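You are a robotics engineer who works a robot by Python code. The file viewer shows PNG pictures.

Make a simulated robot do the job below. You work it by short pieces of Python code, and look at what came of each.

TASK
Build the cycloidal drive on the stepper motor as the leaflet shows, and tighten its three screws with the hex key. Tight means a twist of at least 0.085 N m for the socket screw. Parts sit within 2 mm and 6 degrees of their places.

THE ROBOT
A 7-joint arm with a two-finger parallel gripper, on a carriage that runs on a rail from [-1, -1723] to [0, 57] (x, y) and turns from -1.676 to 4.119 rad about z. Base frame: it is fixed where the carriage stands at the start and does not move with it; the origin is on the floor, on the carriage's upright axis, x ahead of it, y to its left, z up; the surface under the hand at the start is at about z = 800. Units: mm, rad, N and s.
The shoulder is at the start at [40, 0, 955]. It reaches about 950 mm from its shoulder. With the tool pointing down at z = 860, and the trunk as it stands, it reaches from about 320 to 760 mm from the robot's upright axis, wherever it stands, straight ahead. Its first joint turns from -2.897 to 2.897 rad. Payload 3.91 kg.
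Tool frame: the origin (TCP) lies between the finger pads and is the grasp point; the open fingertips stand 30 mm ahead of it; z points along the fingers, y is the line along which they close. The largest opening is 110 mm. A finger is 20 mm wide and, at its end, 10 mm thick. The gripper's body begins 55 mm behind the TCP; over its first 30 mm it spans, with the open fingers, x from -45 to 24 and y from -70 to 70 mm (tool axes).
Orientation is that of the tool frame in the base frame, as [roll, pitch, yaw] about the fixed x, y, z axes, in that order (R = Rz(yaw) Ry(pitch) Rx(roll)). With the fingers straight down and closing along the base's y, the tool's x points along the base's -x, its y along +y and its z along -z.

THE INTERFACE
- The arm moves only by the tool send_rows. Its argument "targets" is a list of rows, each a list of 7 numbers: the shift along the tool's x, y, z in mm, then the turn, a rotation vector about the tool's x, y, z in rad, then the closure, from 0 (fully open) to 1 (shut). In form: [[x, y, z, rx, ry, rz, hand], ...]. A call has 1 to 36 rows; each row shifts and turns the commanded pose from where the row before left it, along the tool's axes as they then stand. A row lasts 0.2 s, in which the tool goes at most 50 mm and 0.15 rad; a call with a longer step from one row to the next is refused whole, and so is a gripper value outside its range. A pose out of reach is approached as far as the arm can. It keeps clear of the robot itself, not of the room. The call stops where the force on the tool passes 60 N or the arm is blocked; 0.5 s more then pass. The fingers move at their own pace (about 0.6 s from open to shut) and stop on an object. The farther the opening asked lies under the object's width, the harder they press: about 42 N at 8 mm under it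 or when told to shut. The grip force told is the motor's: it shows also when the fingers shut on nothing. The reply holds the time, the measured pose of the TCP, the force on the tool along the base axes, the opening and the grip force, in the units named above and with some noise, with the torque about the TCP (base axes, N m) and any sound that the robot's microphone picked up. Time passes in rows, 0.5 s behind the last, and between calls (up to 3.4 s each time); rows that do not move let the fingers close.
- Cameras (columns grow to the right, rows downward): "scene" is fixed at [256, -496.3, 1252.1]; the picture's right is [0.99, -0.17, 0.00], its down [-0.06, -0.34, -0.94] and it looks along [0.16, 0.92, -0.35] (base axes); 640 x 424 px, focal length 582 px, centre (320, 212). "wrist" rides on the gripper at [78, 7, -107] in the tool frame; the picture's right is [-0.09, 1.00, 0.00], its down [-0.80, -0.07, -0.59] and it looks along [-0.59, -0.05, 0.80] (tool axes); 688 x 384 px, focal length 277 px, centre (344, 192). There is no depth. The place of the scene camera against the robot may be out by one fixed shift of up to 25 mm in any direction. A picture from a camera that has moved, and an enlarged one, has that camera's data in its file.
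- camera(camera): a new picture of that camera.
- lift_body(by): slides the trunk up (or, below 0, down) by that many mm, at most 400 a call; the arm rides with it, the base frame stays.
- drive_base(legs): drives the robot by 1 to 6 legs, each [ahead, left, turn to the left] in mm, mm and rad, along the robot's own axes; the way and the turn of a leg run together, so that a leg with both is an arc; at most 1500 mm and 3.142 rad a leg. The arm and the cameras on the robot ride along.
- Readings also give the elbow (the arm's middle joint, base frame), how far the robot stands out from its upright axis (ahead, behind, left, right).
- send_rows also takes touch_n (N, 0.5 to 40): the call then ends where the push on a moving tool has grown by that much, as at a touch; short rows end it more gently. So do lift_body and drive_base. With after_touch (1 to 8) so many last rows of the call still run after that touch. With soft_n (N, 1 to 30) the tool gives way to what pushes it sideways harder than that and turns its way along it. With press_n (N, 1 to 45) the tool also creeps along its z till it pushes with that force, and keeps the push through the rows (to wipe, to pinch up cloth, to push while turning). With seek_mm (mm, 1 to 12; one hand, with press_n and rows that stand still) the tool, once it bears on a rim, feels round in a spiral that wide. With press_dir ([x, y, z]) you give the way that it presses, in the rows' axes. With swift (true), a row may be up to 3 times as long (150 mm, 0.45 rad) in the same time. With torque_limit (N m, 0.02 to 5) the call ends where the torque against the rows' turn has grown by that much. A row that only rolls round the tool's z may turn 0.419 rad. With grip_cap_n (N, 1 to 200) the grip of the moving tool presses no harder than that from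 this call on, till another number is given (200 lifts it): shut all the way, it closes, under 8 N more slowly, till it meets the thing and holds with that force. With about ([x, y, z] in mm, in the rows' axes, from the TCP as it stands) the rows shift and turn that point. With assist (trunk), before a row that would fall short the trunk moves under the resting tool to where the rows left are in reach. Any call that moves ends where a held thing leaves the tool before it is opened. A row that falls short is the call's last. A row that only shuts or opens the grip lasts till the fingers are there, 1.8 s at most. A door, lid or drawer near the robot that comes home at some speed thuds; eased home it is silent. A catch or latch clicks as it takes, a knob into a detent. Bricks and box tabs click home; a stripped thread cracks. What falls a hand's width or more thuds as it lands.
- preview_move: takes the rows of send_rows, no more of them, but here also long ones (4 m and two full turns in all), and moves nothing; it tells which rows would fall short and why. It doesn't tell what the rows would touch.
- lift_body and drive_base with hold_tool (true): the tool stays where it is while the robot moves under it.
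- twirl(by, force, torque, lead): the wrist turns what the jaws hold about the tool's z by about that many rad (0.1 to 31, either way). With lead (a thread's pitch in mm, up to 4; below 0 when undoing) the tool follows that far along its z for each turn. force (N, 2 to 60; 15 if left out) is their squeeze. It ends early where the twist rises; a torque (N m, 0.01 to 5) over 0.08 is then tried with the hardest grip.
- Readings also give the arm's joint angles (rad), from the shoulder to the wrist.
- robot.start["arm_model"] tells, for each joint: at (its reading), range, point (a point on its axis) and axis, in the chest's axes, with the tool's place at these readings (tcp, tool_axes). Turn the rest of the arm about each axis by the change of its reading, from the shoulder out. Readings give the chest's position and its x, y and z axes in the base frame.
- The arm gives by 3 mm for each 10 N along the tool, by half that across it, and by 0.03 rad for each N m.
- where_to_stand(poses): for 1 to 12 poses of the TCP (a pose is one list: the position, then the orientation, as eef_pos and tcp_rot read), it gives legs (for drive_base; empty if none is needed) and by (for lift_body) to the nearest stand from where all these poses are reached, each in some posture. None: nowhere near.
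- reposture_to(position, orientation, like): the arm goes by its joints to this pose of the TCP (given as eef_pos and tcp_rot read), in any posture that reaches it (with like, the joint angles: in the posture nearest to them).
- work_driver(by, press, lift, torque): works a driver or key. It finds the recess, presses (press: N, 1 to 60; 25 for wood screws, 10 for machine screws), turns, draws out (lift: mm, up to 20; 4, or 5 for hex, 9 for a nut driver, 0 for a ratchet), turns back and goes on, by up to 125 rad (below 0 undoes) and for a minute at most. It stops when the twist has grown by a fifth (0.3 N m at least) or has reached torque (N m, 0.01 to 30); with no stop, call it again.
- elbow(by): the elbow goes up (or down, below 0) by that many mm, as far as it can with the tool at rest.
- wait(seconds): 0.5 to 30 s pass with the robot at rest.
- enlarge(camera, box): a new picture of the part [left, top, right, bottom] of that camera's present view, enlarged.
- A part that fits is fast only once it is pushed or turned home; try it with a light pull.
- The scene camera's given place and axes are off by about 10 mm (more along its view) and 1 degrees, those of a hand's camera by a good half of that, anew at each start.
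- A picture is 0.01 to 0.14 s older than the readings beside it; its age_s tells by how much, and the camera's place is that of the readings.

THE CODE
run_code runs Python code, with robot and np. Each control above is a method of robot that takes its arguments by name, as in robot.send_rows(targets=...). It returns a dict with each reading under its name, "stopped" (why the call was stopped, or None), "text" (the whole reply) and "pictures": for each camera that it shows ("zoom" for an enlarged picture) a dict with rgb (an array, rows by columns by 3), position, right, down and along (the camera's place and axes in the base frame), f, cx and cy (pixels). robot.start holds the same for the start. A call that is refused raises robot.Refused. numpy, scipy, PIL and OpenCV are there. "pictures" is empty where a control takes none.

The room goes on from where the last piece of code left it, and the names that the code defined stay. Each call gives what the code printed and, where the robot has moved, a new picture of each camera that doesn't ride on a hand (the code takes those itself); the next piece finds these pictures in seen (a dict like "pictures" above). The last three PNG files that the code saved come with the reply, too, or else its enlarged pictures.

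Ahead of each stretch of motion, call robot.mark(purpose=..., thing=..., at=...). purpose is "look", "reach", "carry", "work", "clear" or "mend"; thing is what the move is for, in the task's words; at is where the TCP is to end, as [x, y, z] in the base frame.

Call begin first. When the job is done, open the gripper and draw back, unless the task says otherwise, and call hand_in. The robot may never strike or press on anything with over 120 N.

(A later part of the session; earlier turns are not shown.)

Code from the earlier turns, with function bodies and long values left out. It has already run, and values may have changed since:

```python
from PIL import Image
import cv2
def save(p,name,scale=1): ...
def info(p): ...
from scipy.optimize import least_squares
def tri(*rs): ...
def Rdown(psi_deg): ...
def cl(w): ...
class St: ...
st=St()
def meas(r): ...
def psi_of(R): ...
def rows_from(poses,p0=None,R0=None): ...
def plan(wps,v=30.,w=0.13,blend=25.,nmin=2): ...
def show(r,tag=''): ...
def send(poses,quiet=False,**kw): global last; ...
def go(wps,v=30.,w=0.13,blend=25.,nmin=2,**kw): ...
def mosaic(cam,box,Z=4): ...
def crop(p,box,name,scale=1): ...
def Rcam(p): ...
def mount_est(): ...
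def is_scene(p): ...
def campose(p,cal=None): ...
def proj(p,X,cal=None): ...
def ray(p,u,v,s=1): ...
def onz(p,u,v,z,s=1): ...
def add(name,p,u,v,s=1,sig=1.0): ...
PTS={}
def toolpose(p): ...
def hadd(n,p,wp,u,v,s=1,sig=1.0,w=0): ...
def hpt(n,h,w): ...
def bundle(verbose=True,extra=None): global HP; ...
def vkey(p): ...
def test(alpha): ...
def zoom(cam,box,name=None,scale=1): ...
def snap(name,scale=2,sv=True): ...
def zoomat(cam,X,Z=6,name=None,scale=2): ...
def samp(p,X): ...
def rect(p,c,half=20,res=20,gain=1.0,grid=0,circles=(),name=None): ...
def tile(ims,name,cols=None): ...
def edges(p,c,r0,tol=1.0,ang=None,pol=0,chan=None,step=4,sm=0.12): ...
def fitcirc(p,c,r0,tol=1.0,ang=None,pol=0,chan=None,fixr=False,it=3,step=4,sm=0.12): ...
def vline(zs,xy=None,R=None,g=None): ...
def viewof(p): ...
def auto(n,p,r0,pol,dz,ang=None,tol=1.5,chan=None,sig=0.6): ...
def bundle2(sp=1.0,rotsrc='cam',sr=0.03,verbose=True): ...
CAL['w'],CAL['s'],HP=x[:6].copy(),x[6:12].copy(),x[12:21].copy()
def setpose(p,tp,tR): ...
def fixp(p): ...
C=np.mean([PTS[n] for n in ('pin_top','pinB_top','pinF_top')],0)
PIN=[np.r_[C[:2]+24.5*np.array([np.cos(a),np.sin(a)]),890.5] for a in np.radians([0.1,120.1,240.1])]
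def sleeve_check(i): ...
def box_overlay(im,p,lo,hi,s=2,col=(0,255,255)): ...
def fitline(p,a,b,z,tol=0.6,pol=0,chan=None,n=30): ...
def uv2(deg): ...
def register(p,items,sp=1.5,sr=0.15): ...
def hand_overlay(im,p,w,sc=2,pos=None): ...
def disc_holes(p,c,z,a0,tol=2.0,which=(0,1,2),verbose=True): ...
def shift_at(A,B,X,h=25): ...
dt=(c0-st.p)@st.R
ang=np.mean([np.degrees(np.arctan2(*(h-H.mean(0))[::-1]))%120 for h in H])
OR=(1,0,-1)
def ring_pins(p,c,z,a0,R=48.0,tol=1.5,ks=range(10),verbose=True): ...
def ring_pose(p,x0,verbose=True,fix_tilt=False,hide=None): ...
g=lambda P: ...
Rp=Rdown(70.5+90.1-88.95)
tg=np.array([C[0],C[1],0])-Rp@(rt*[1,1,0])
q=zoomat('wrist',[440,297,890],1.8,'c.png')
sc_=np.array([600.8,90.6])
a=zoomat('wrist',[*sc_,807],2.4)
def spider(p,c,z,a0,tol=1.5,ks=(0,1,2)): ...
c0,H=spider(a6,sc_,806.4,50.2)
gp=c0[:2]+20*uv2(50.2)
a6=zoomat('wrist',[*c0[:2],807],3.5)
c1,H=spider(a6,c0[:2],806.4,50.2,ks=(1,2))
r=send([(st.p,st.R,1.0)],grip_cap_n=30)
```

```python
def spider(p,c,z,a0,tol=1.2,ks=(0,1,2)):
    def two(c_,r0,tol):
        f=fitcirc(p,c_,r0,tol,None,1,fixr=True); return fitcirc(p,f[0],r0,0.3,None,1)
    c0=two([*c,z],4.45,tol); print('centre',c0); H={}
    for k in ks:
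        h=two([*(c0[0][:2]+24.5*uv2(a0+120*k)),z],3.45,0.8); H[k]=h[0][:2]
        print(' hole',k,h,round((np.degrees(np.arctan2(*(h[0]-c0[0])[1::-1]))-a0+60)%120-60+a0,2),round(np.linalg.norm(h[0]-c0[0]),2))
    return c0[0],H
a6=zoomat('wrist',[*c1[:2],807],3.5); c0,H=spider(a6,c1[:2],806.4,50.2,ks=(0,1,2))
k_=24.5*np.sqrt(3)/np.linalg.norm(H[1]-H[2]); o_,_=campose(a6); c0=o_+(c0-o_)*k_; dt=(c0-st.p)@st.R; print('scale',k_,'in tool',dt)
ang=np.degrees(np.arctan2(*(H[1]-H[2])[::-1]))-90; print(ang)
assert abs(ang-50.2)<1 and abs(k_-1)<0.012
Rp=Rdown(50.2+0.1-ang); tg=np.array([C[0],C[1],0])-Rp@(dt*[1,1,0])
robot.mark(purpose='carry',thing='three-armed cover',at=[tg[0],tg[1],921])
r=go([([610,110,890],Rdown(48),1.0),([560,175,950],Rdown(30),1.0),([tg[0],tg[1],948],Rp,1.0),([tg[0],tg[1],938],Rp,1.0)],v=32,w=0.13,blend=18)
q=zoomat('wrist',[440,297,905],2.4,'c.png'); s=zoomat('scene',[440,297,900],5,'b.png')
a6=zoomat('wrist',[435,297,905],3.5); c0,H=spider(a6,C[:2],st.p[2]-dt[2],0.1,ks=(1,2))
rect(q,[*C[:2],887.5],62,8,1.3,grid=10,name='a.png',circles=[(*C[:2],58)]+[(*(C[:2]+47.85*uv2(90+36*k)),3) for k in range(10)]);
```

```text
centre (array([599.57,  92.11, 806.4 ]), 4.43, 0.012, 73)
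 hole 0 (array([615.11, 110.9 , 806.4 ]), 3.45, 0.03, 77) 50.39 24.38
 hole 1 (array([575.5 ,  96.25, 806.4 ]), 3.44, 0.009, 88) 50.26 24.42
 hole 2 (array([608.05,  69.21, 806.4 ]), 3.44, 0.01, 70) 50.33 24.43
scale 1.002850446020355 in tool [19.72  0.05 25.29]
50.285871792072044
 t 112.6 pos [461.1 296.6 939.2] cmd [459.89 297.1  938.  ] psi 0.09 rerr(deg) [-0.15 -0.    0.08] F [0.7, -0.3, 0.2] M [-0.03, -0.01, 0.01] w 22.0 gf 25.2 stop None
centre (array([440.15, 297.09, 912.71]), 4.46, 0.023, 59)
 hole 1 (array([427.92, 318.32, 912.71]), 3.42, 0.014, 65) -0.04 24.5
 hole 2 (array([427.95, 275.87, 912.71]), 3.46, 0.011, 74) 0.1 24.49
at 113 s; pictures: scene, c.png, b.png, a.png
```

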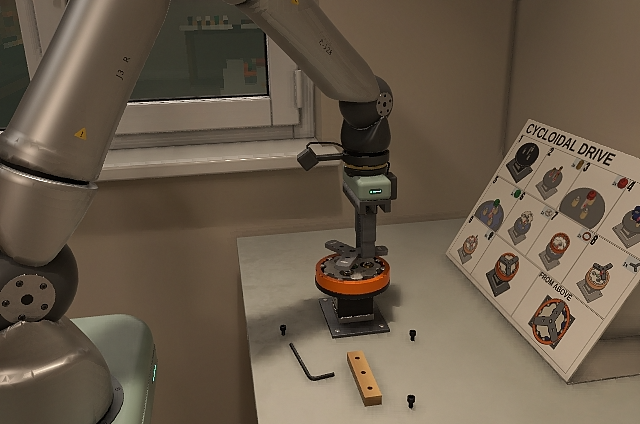

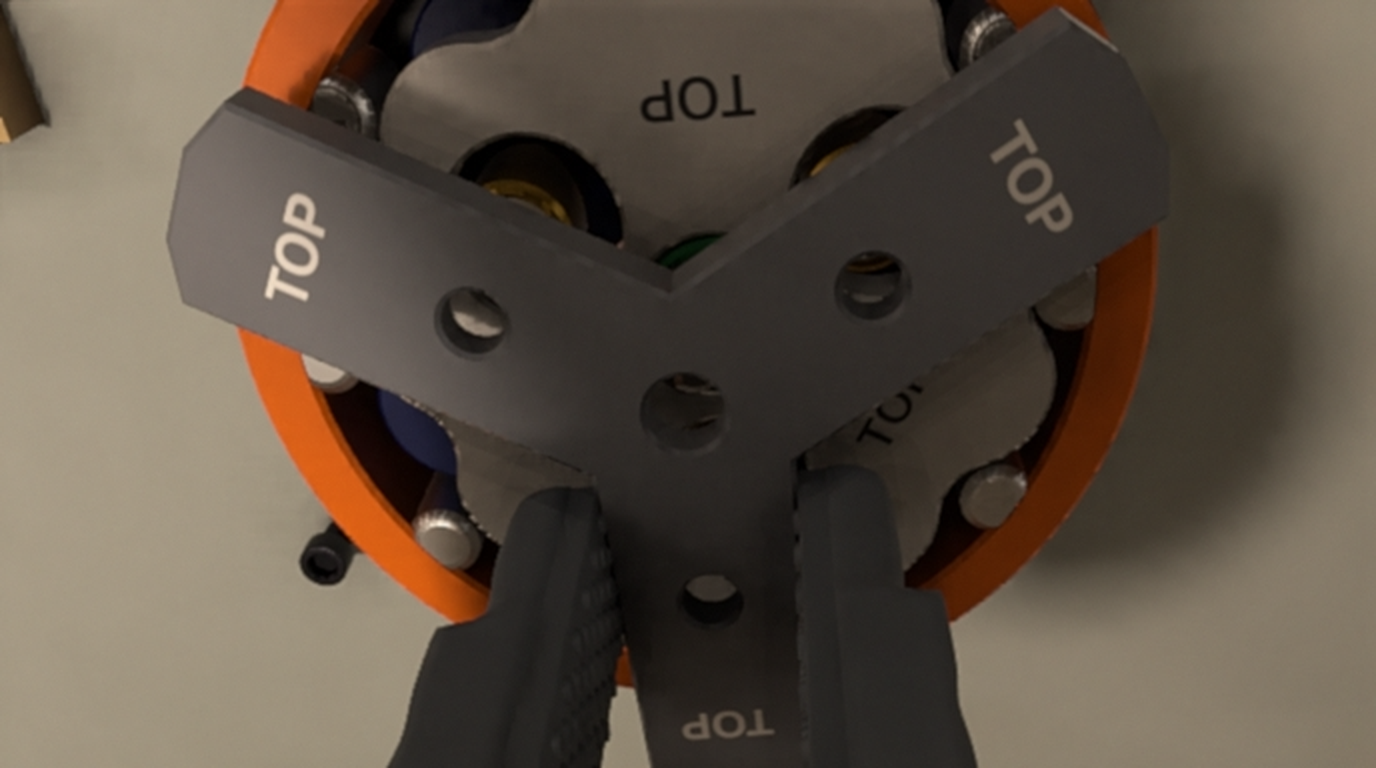

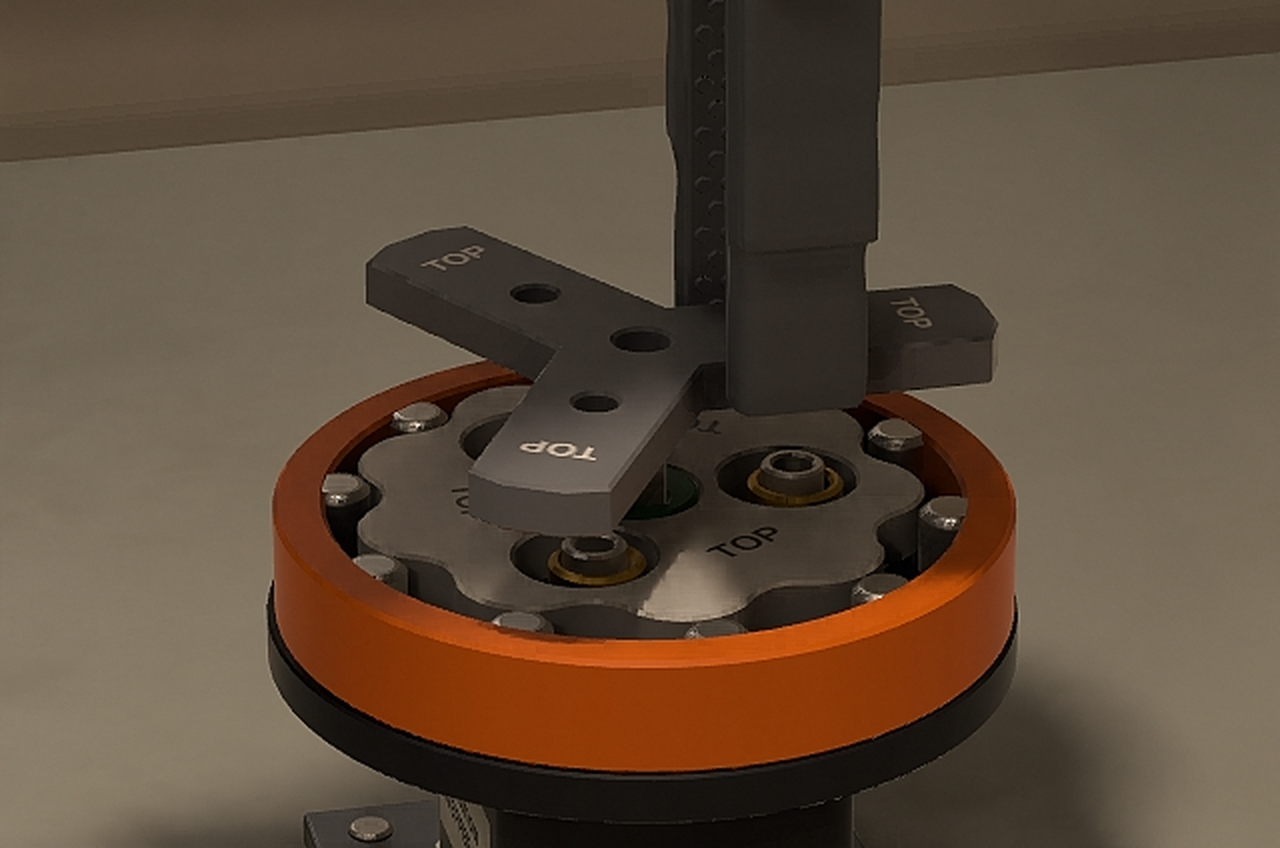

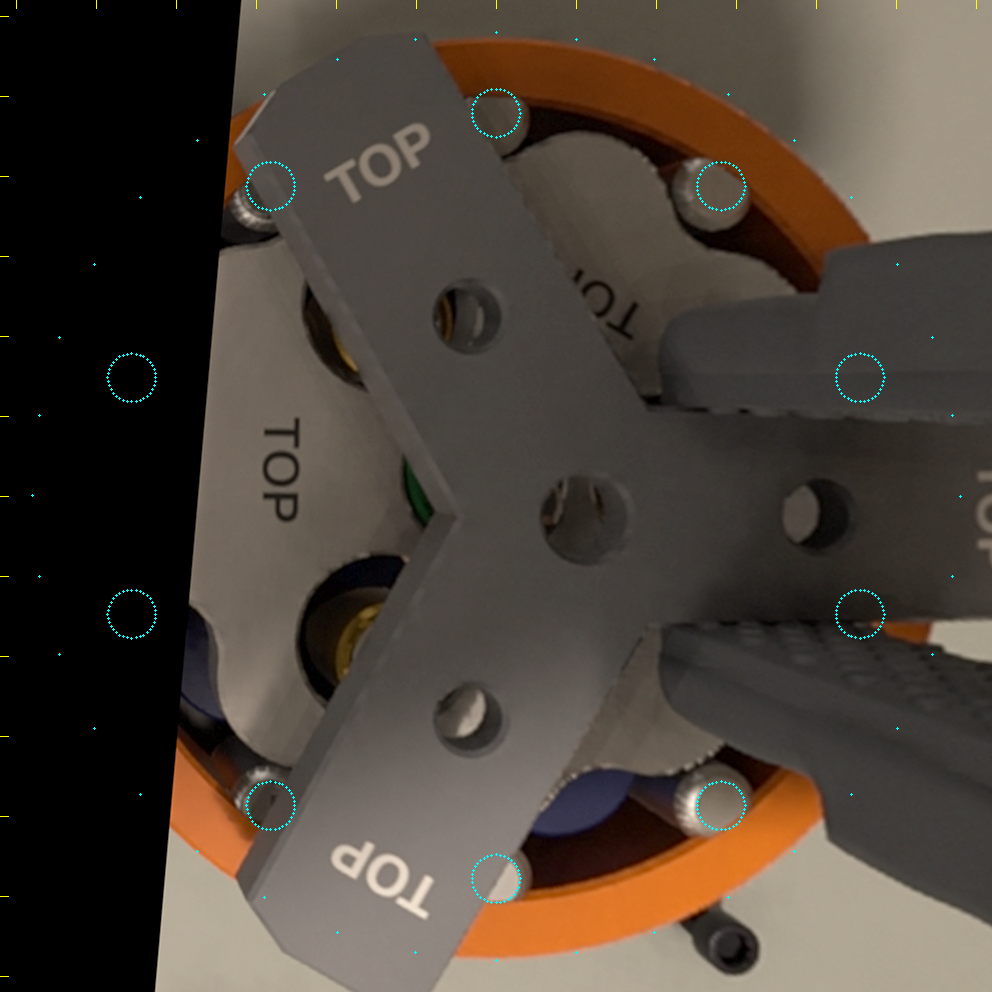

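```python
s6=zoomat('scene',[440,297,897],6); zt=st.p[2]-dt[2]
res_=[]
for (X,r0) in [(np.r_[c0[:2],zt],4.45),(np.r_[H[1],zt],3.45),(np.r_[H[2],zt],3.45)]:
    f=fitcirc(s6,X,r0,1.5,None,1,fixr=True,sm=0.2); print('scene',f[0]-X,f[1:])
for i in (0,2):
    f=fitcirc(s6,PIN[i]-[0,0,.7],3.2,1.2,None,1,fixr=True,sm=0.2); print('scene pin',i,f[0]-PIN[i],f[1:])
f=fitcirc(s6,[*C[:2],886.4],57.8,2,(-5,50),-1,OR,fixr=True); 
E=np.vstack([edges(s6,[*C[:2],886.4],57.8,2,an,-1,OR,step=2)[0] for an in ((-8,55),(135,175))]); xx=least_squares(lambda x:np.linalg.norm(E-x[:2],axis=1)-x[2],[*C[:2],57.8],loss='cauchy',f_scale=.1); print('ring in scene',xx.x[:2]-C[:2],xx.x[2])
q2=zoomat('wrist',[435,297,886],2)
for zz in (886.4,887.4):
    E=np.vstack([edges(q2,[*C[:2],zz],57.6,1.5,an,-1,OR,step=1.5)[0] for an in ((38,96),(-96,-48))]); xx=least_squares(lambda x:np.linalg.norm(E-x[:2],axis=1)-x[2],[*C[:2],57.8],loss='cauchy',f_scale=.1); print('ring in wrist',zz,xx.x[:2]-C[:2],xx.x[2],np.median(abs(xx.fun)))
tile([rect(a6,[*C[:2],899.3],8,30,1.8,grid=1,circles=[(*C[:2],4)]),rect(a6,PIN[1]-[0,0,.7],12,20,1.8,grid=1,circles=[(*PIN[1][:2],5)])],'a.png')
```

```text
scene [0.18 0.83 0.  ] (4.45, 0.106, 29)
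scene [-0.28  0.79  0.  ] (3.45, 0.063, 36)
scene [-0.03  0.02  0.  ] (3.45, 0.103, 31)
scene pin 0 [ 0.29  0.84 -0.7 ] (3.2, 0.039, 59)
scene pin 2 [ 0.07  1.25 -0.7 ] (3.2, 0.087, 50)
ring in scene [0.61 1.36] 58.240357216345906
ring in wrist 886.4 [-0.37 -0.36] 57.970893033347664 0.07839962338795203
ring in wrist 887.4 [-0.61 -0.26] 57.59261021713767 0.08127263057672707
at 113 s; pictures: a.png
```

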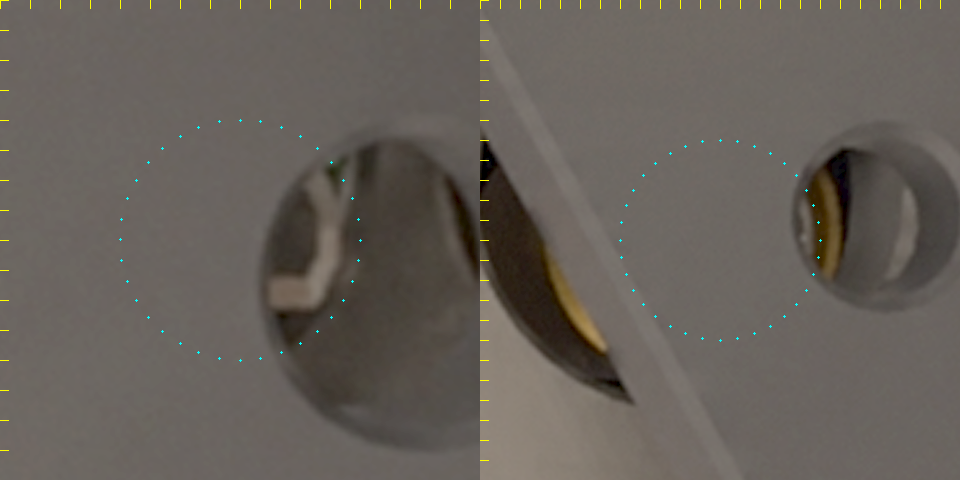

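```python
r=send(vline([935.5,933,931,929,926.5,924.5,923,922,921,920.2,919.4],xy=st.p[:2]+[-0.4,0.0]),touch_n=5); print(r['text'])
q=zoomat('wrist',[440,297,897],2.8,'c.png'); s=zoomat('scene',[440,297,890],5,'b.png')
```

```text
t 115.0 pos [458.3 294.8 920.8] cmd [459.49 297.1  919.4 ] psi 0.09 rerr(deg) [-0.15 -0.06  0.08] F [0.1, 0.2, 3.3] M [0.02, -0.03, -0.02] w 22.0 gf 25.2 stop None
time: 115.0
eef_pos: [458.3, 294.8, 920.8]
tcp_rot: [-3.139, 0.001, -3.14]
ft_force: [0.1, 0.2, 3.3]
moment: [0.02, -0.03, -0.02]
width: 22.0
grasp_force: 25.2
joint angles: [-0.475, 0.45, 0.052, 1.895, -0.035, 0.794, 0.545]
elbow: [218.0, 151.9, 1350.2]
joints allow a turn about the tool's z of: [3.316, -4.363]
trunk travel left (down, up): [-471.0, 119.0]
robot x, y, heading: [2.1, 57.4, 0.002]
stands out: [519.0, 209.0, 295.0, 1991.0]
chest position: [0.1, 58.4, 1025.3]
chest axes: [[1.0, 0.0, 0.0001], [0.0, 1.0, 0.0001], [-0.0001, -0.0001, 1.0]]
stops so far: 1, the hardest at 67 N
at 115 s; pictures: scene, c.png, b.png
```

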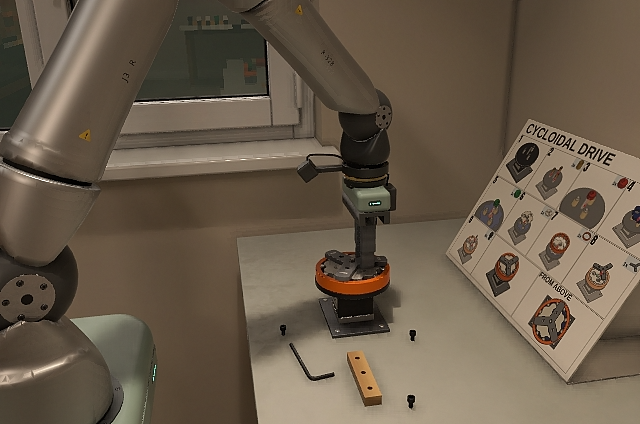

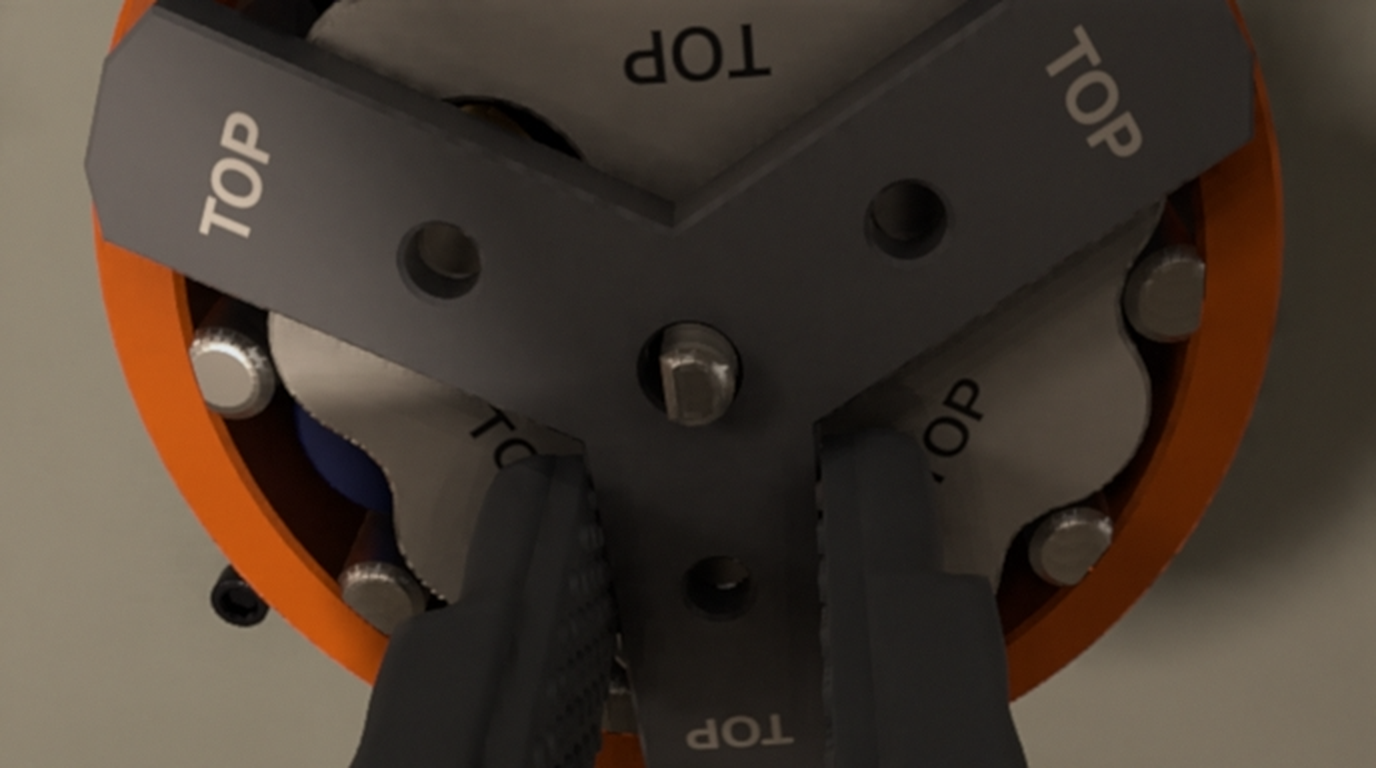

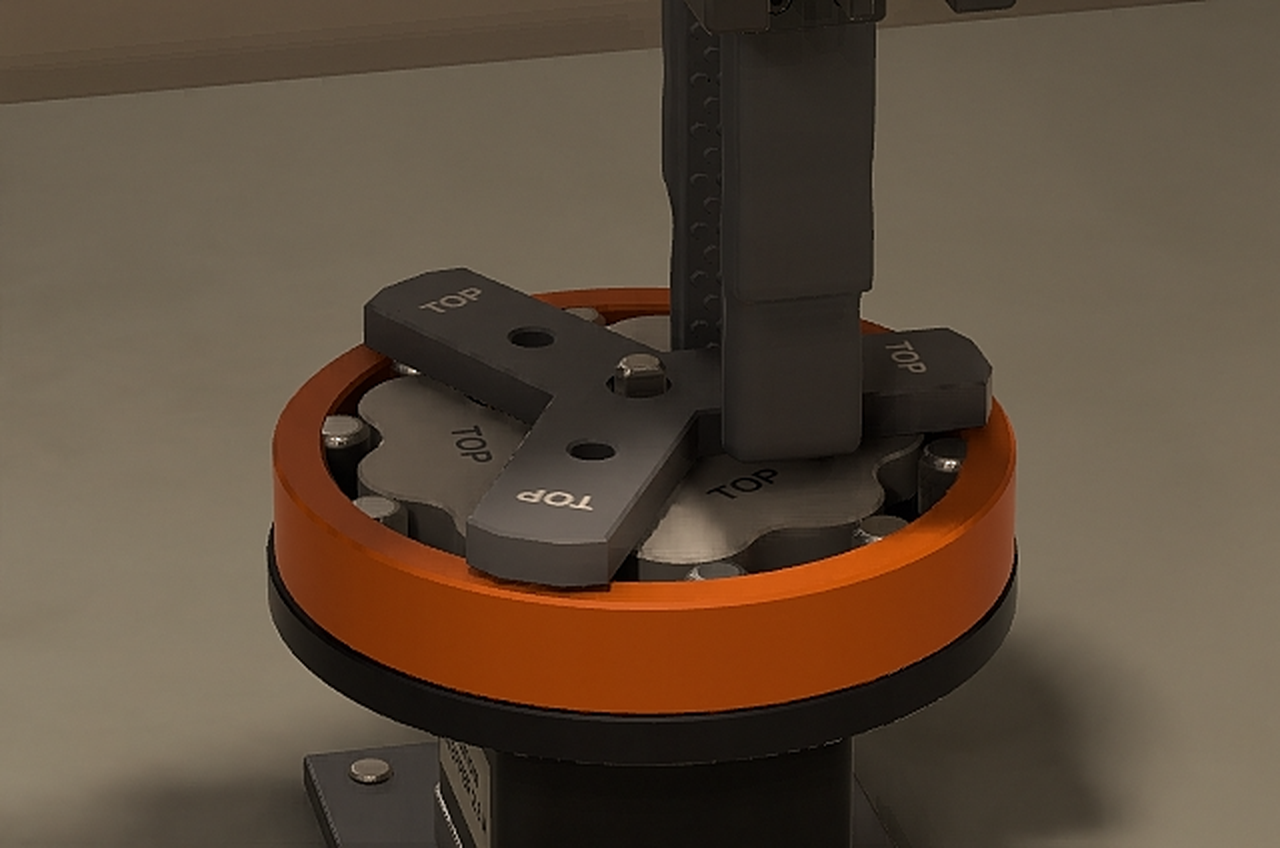

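```python
robot.mark(purpose='clear',thing='three-armed cover',at=[st.p[0],st.p[1],945])
r=send([(st.p,st.R,cl(30))],grip_cap_n=200); assert r['width']>27
sB=PTS['screwB_top']
robot.mark(purpose='reach',thing='first screw',at=[sB[0],sB[1],841])
r=go([([st.p[0],st.p[1],950],Rdown(3),cl(28)),([sB[0]-3,sB[1]+4,940],Rdown(70),cl(24)),([sB[0],sB[1],864],Rdown(90),cl(24))],v=28,w=0.14,blend=16)
p=snap('v18'); a=zoomat('wrist',sB,6); s=zoomat('scene',[440,297,890],6,'b.png')
def head(p,X,tol=1.5,half=75,verbose=True):
    ps=psi_of(st.R); f=fitcirc(p,np.array(X)-[0,0,.5],5,tol,(ps-half,ps+half),1,fixr=True)
    if verbose: print('head',f)
    return f
f=head(a,sB,2)
rect(a,sB-[0,0,.5],12,25,1.8,grid=1,name='a.png',circles=[(*f[0][:2],5)])
for zz in (895,896):
    for i in range(3): print(zz,i,fitcirc(s,[*PIN[i][:2],zz-.6],3.45,1.5,None,1,fixr=True,sm=0.2)[0]-PIN[i])
```

```text
t 115.6 pos [459.9 296.9 920.3] cmd [459.49 297.1  919.4 ] psi 0.09 rerr(deg) [-0.15 -0.06  0.08] F [0.7, -0.2, 0.0] M [0.02, -0.02, 0.0] w 29.9 gf 0.0 stop None
 t 118.9 pos [510.6 207.1 865. ] cmd [510.57 207.07 864.  ] psi 90.10 rerr(deg) [-0.06 -0.09  0.1 ] F [0.5, 0.5, -0.2] M [0.01, -0.02, 0.01] w 25.1 gf 0.1 stop None
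head (array([510.54, 206.97, 815.07]), 5.0, 0.046, 34)
895 0 [-0.64 -0.51  3.9 ]
895 1 [-0.28 -1.33  3.9 ]
895 2 [-0.69 -0.43  3.9 ]
896 0 [0.08 1.46 4.9 ]
896 1 [-0.1   1.62  4.9 ]
896 2 [-0.08  1.26  4.9 ]
at 119 s; pictures: scene, w.png, b.png, a.png
```

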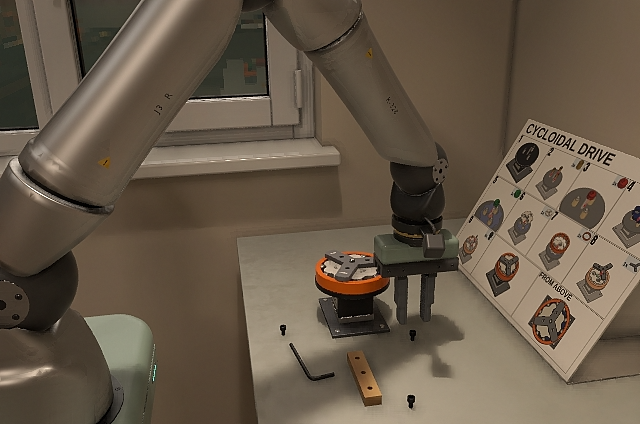

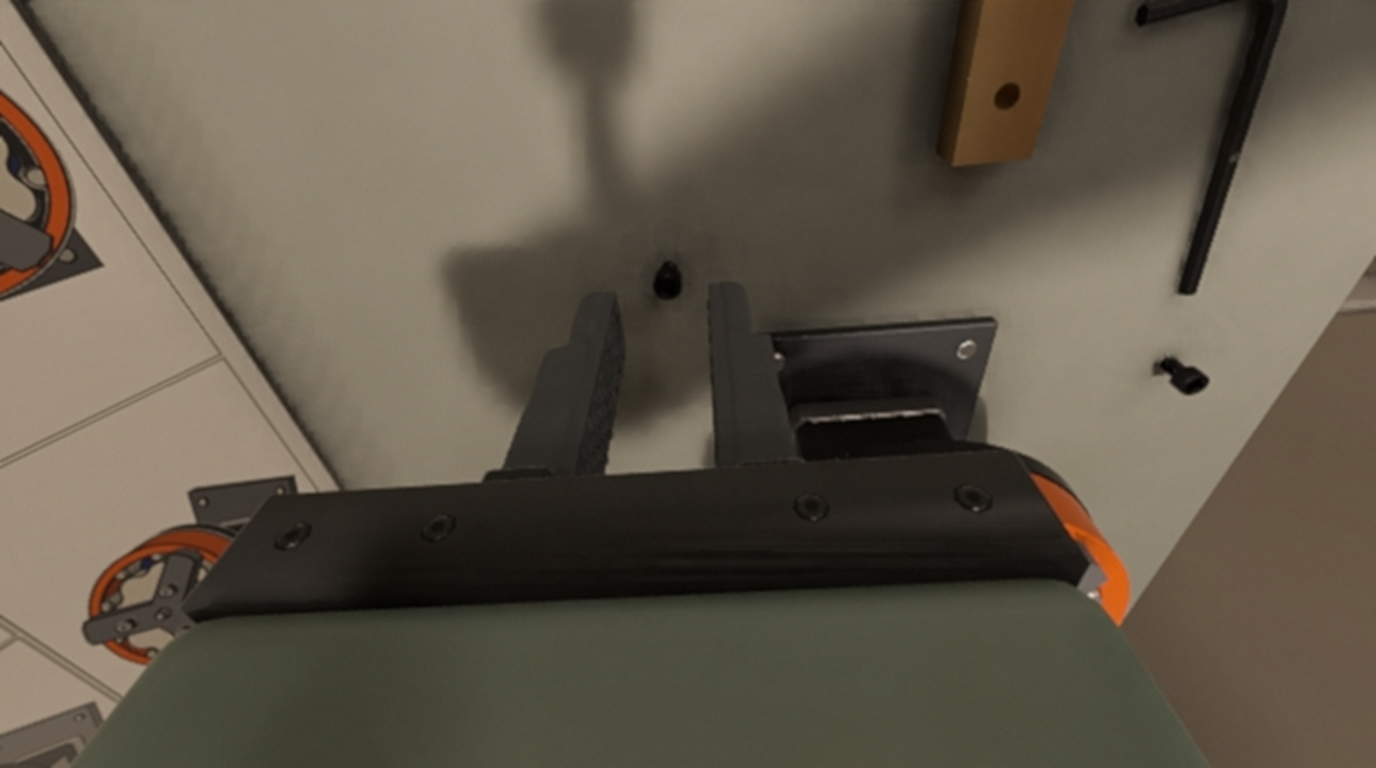

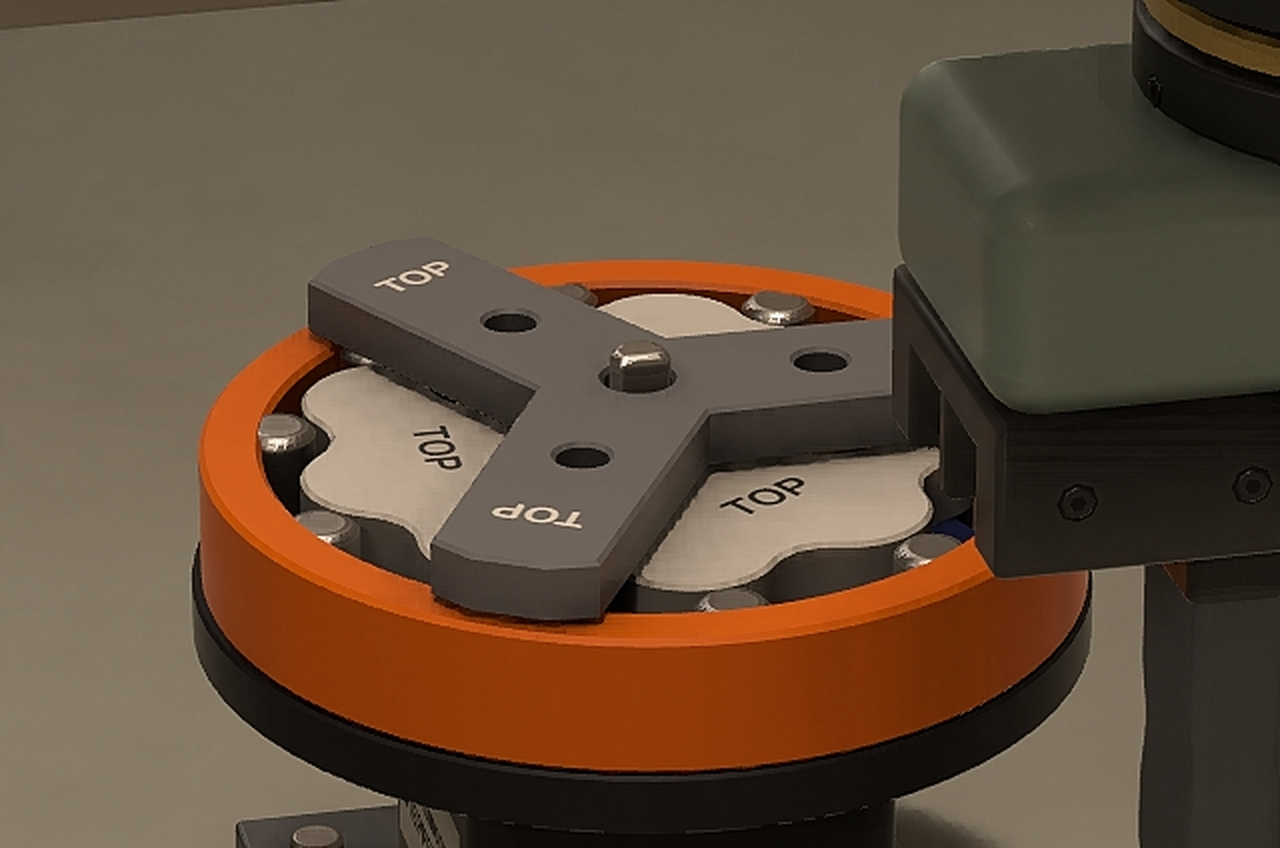

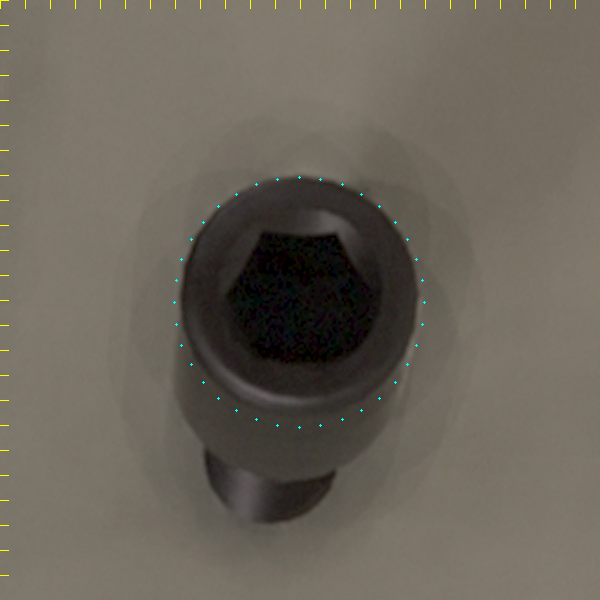

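```python
def head(p,X,tol=1.5,half=75,verbose=True):
    ps=psi_of(st.R); f=fitcirc(p,np.array(X)-[0,0,.5],4.8,tol,(ps-half,ps+half),1,fixr=True)
    if verbose: print('head',f)
    return f
f=head(a,[510.55,207.2,815.7])
r=go([([f[0][0],f[0][1],841],Rdown(90),cl(18))],v=12)
a=zoomat('wrist',sB,6); f=head(a,[*f[0][:2],815.7]); print((f[0]-st.p)@st.R)
assert np.linalg.norm(f[0][:2]-st.p[:2])<1.0 and f[3]>20
r=send([(st.p,st.R,1.0)],grip_cap_n=15)
a=zoomat('wrist',sB,6); f=head(a,[*f[0][:2],815.7],half=55); print((f[0]-st.p)@st.R)
s=zoomat('scene',sB,6,'b.png')
tile([rect(a,[*st.p[:2],815.2],12,25,1.8,grid=1,circles=[(*f[0][:2],4.8)]),rect(a,[*st.p[:2],800.5],12,25,1.8,grid=1,circles=[(*f[0][:2],3)])],'a.png')
```

```text
head (array([510.52, 207.14, 815.2 ]), 4.8, 0.016, 38)
 t 120.1 pos [512.  207.1 842.3] cmd [510.52 207.14 841.  ] psi 90.10 rerr(deg) [-0.06 -0.09  0.1 ] F [-0.1, -0.6, -0.1] M [0.01, 0.02, -0.01] w 18.8 gf 0.0 stop None
head (array([510.1 , 207.94, 815.2 ]), 4.8, 0.025, 38)
[-0.8   0.41 25.8 ]
 t 121.1 pos [512.1 206.4 841.9] cmd [510.52 207.14 841.  ] psi 90.10 rerr(deg) [-0.06 -0.09  0.1 ] F [-0.2, -0.8, 1.0] M [0.02, -0.01, 0.01] w 9.0 gf 24.1 stop None
head (array([510.41, 208.48, 815.2 ]), 4.8, 0.019, 25)
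[-1.34  0.11 25.8 ]
at 121 s; pictures: scene, b.png, a.png
```

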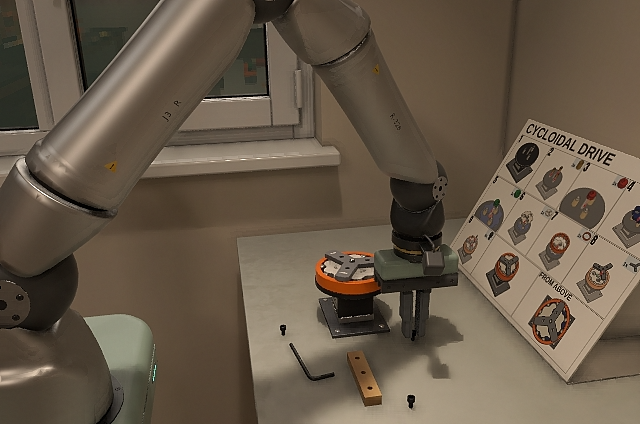

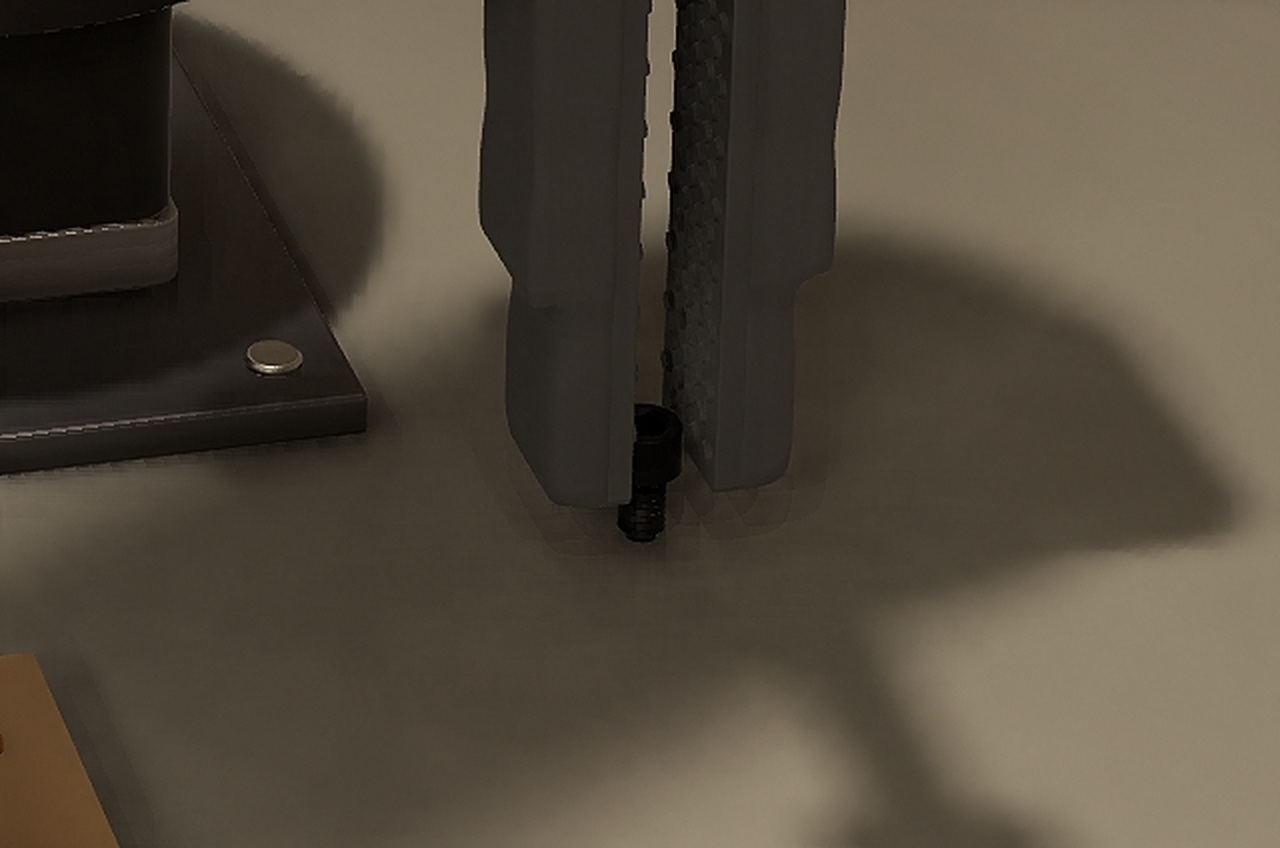

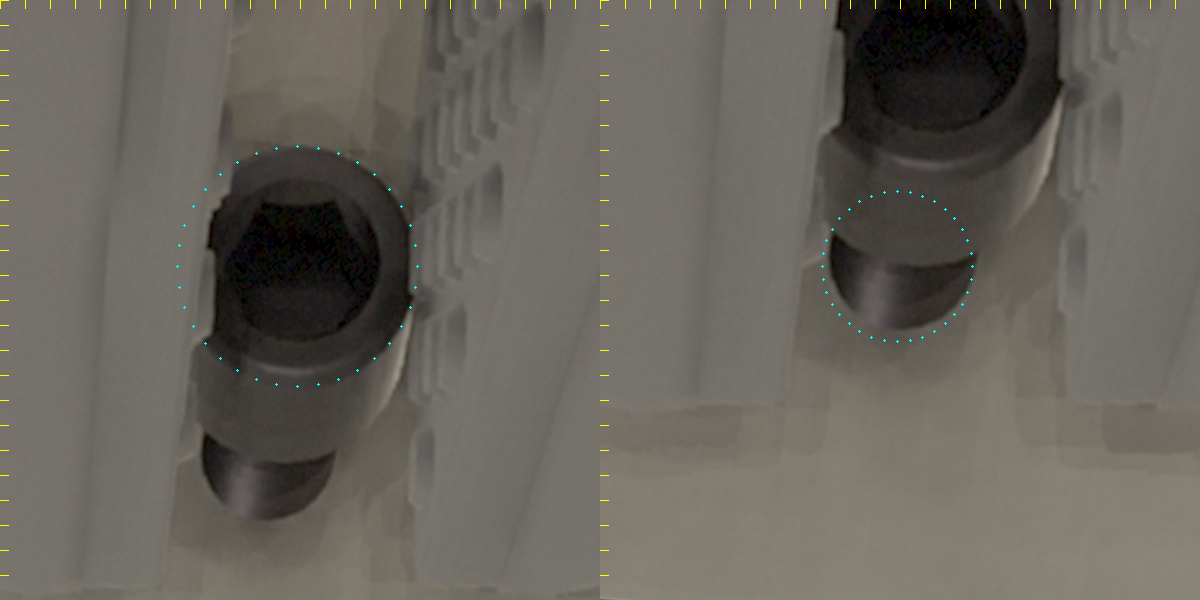

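```python
o_,_=campose(a); dray=(f[0]-o_)/np.linalg.norm(f[0]-o_)
def ff(x):
    e=[(proj(s,st.p+x+st.R@hpt('tR',HP,9.0))*2-[631,501])/1.5,(proj(s,st.p+x+st.R@hpt('tL',HP,9.0))*2-[716,490])/1.5, np.cross(np.array([510.55,207.15,815.2])-(o_+x),dray)/0.15]
    return np.concatenate(e)
sol=least_squares(ff,np.zeros(3)); print(sol.x,sol.fun); print('in tool',(np.array([510.55,207.15,815.7])-st.p-sol.x)@st.R)
print(proj(s,[510.55,207.15,815.7])*2,proj(s,[510.55,207.15,800])*2)
im=cv2.resize(s['rgb'][170:290,260:380],None,fx=7,fy=7,interpolation=cv2.INTER_CUBIC); im=(255*(im/255.)**0.5).astype(np.uint8)
for zz,rr in ((815.7,4.8),(809.7,4.8),(800.5,2.8)):
    for a_ in range(0,360,15):
        u=(proj(s,[*(np.array([510.55,207.15])+rr*uv2(a_)),zz])-[260,170])*7; cv2.circle(im,(int(u[0]),int(u[1])),1,(0,255,255),-1)
Image.fromarray(im).save('a.png')
```

```text
[ 0.29 -2.42  1.53] [-0.77 -0.66 -1.96 -0.   -1.09 -1.75 -1.14]
in tool [-2.43  0.25 26.83]
[639.91 422.81] [635.87 532.53]
at 121 s; pictures: a.png
```

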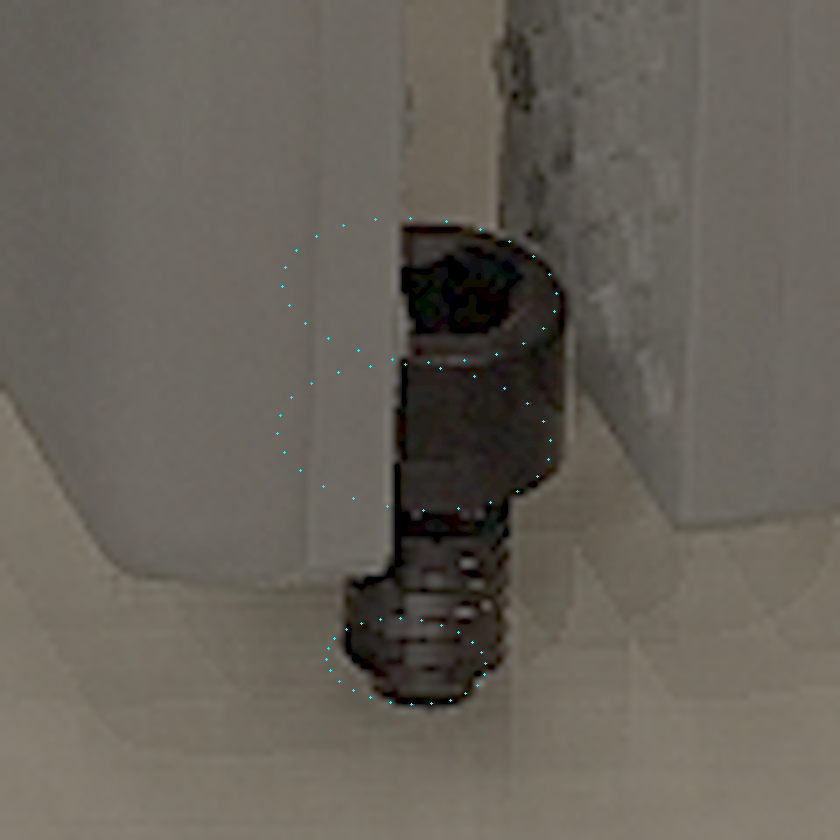

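```python
stl=np.array([-1.8,0.15,26.3])
Rp=Rdown(90); tg=PIN[0]-Rp@(stl*[1,1,0])
robot.mark(purpose='carry',thing='first screw',at=[tg[0],tg[1],932])
r=go([([510,208,900],Rp,1.0),([500,228,955],Rp,1.0),([tg[0],tg[1],954],Rp,1.0),([tg[0],tg[1],947],Rp,1.0)],v=30,blend=16)
def screw_check(i,stl):
    q=zoomat('wrist',PIN[i]+[0,0,12],6); s=zoomat('scene',[*PIN[i][:2],905],6,'b.png'); ps=psi_of(st.R); q3=zoomat('wrist',[*C[:2],895],3)
    hs=[]
    for j in range(3):
        h=fitcirc(q if j==i else q3,[*PIN[j][:2],894.9],3.45,1.6,None,1,fixr=True); h=fitcirc(q if j==i else q3,h[0],3.45,0.35,None,1); print('hole',j,h[0]-PIN[j],h[1:]); hs.append(h[0])
    X=st.p+st.R@stl; f=head(q,X,half=55); print('head-pin',f[0]-PIN[i])
    t=fitcirc(q,[*f[0][:2],X[2]-14.9],2.9,1.2,(ps+120,ps+240),1,fixr=True); print('tip',t[0]-PIN[i],t[1:])
    tile([rect(q,[*PIN[i][:2],894.9],9,24,1.8,grid=1,circles=[(*hs[i][:2],3.45)]),rect(q,[*PIN[i][:2],X[2]-14.9],9,24,1.8,grid=1,circles=[(*t[0][:2],2.9)]),rect(q,[*PIN[i][:2],X[2]-.5],9,24,1.8,grid=1,circles=[(*f[0][:2],4.8)])],'a.png')
    return hs,f[0],t[0],s
hs,fh,ft,s=screw_check(0,stl)
```

```text
t 123.2 pos [465.8 294.4 947.4] cmd [464.82 295.38 947.  ] psi 90.10 rerr(deg) [-0.17 -0.09  0.1 ] F [-0.5, 0.6, -0.2] M [0.0, 0.02, -0.01] w 9.0 gf 24.5 stop None
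hole 0 [-0.83  0.01  4.4 ] (3.62, 0.07, 62)
hole 1 [-0.9   0.25  4.4 ] (3.45, 0.031, 79)
hole 2 [-0.84  0.02  4.4 ] (3.48, 0.011, 62)
head (array([464.83, 297.38, 920.2 ]), 4.8, 0.011, 26)
head-pin [ 0.16  0.2  29.7 ]
tip [ 0.28  0.27 15.3 ] (2.9, 0.01, 25)
at 123 s; pictures: scene, b.png, a.png
```

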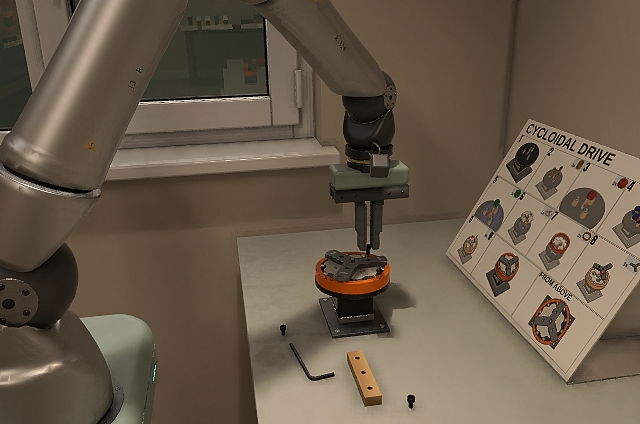

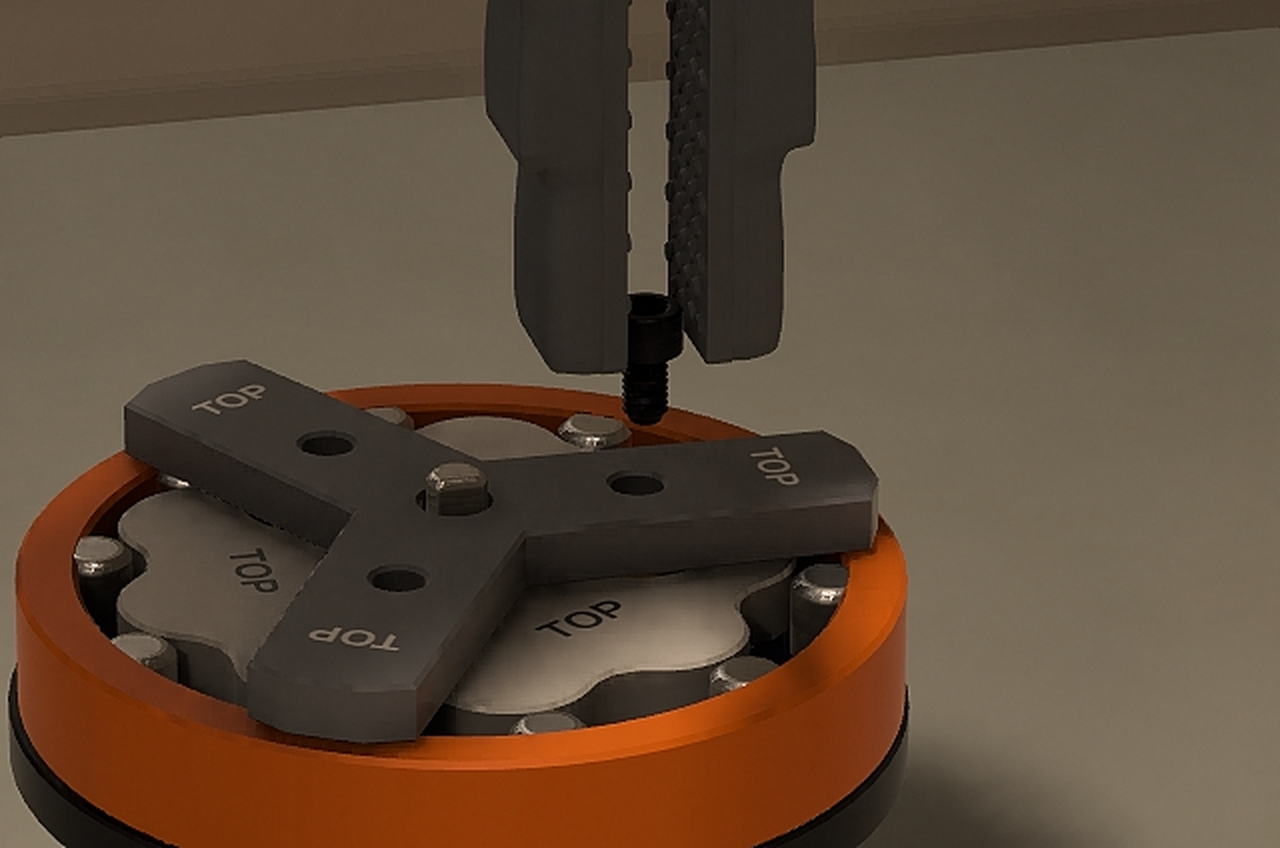

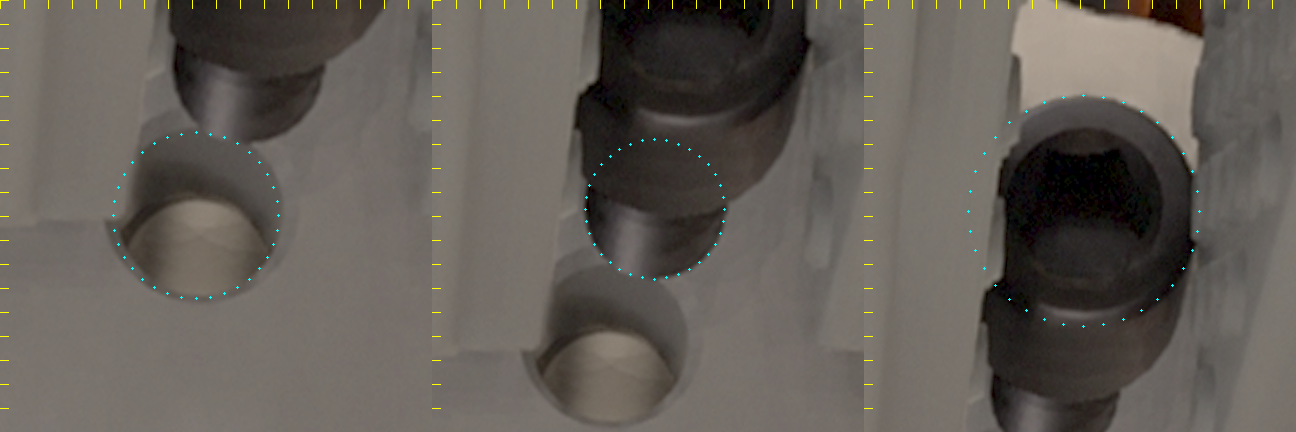

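```python
r=send(vline([944,941,939,937.3,935.8,934.6,933.6,932.7,931.8,931,930.2,929.4],xy=st.p[:2]+[-0.95,-0.2]),touch_n=4); print(r['text'])
q=zoomat('wrist',PIN[0]+[0,0,12],6,'c.png'); s=zoomat('scene',[*PIN[0][:2],900],6,'b.png')
```

```text
t 125.7 pos [464.9 294.4 933.4] cmd [464.9 294.4 933.4] psi 90.10 rerr(deg) [0. 0. 0.] F [0.3, 0.1, 0.9] M [-0.02, -0.02, 0.02] w 8.9 gf 23.7 stop stopped in row 10: the force on the tool changed by as much as was asked; the commanded pose now lies on the row's line, as far along as the tool got
time: 125.7
eef_pos: [464.9, 294.4, 933.4]
tcp_rot: [-3.14, -0.001, -1.569]
ft_force: [0.3, 0.1, 0.9]
moment: [-0.02, -0.02, 0.02]
width: 8.9
grasp_force: 23.7
joint angles: [-0.19, 0.466, 0.398, 1.878, -0.237, 0.843, -0.862]
elbow: [234.5, 112.8, 1350.2]
joints allow a turn about the tool's z of: [4.887, -2.793]
trunk travel left (down, up): [-471.0, 119.0]
robot x, y, heading: [2.1, 57.4, 0.002]
stands out: [524.0, 209.0, 295.0, 1991.0]
chest position: [0.2, 58.4, 1025.2]
chest axes: [[1.0, 0.0, 0.0], [0.0, 1.0, 0.0], [0.0, 0.0, 1.0]]
stops so far: 1, the hardest at 67 N
stopped in row 10: the force on the tool changed by as much as was asked; the commanded pose now lies on the row's line, as far along as the tool got
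at 126 s; pictures: scene, c.png, b.png
```

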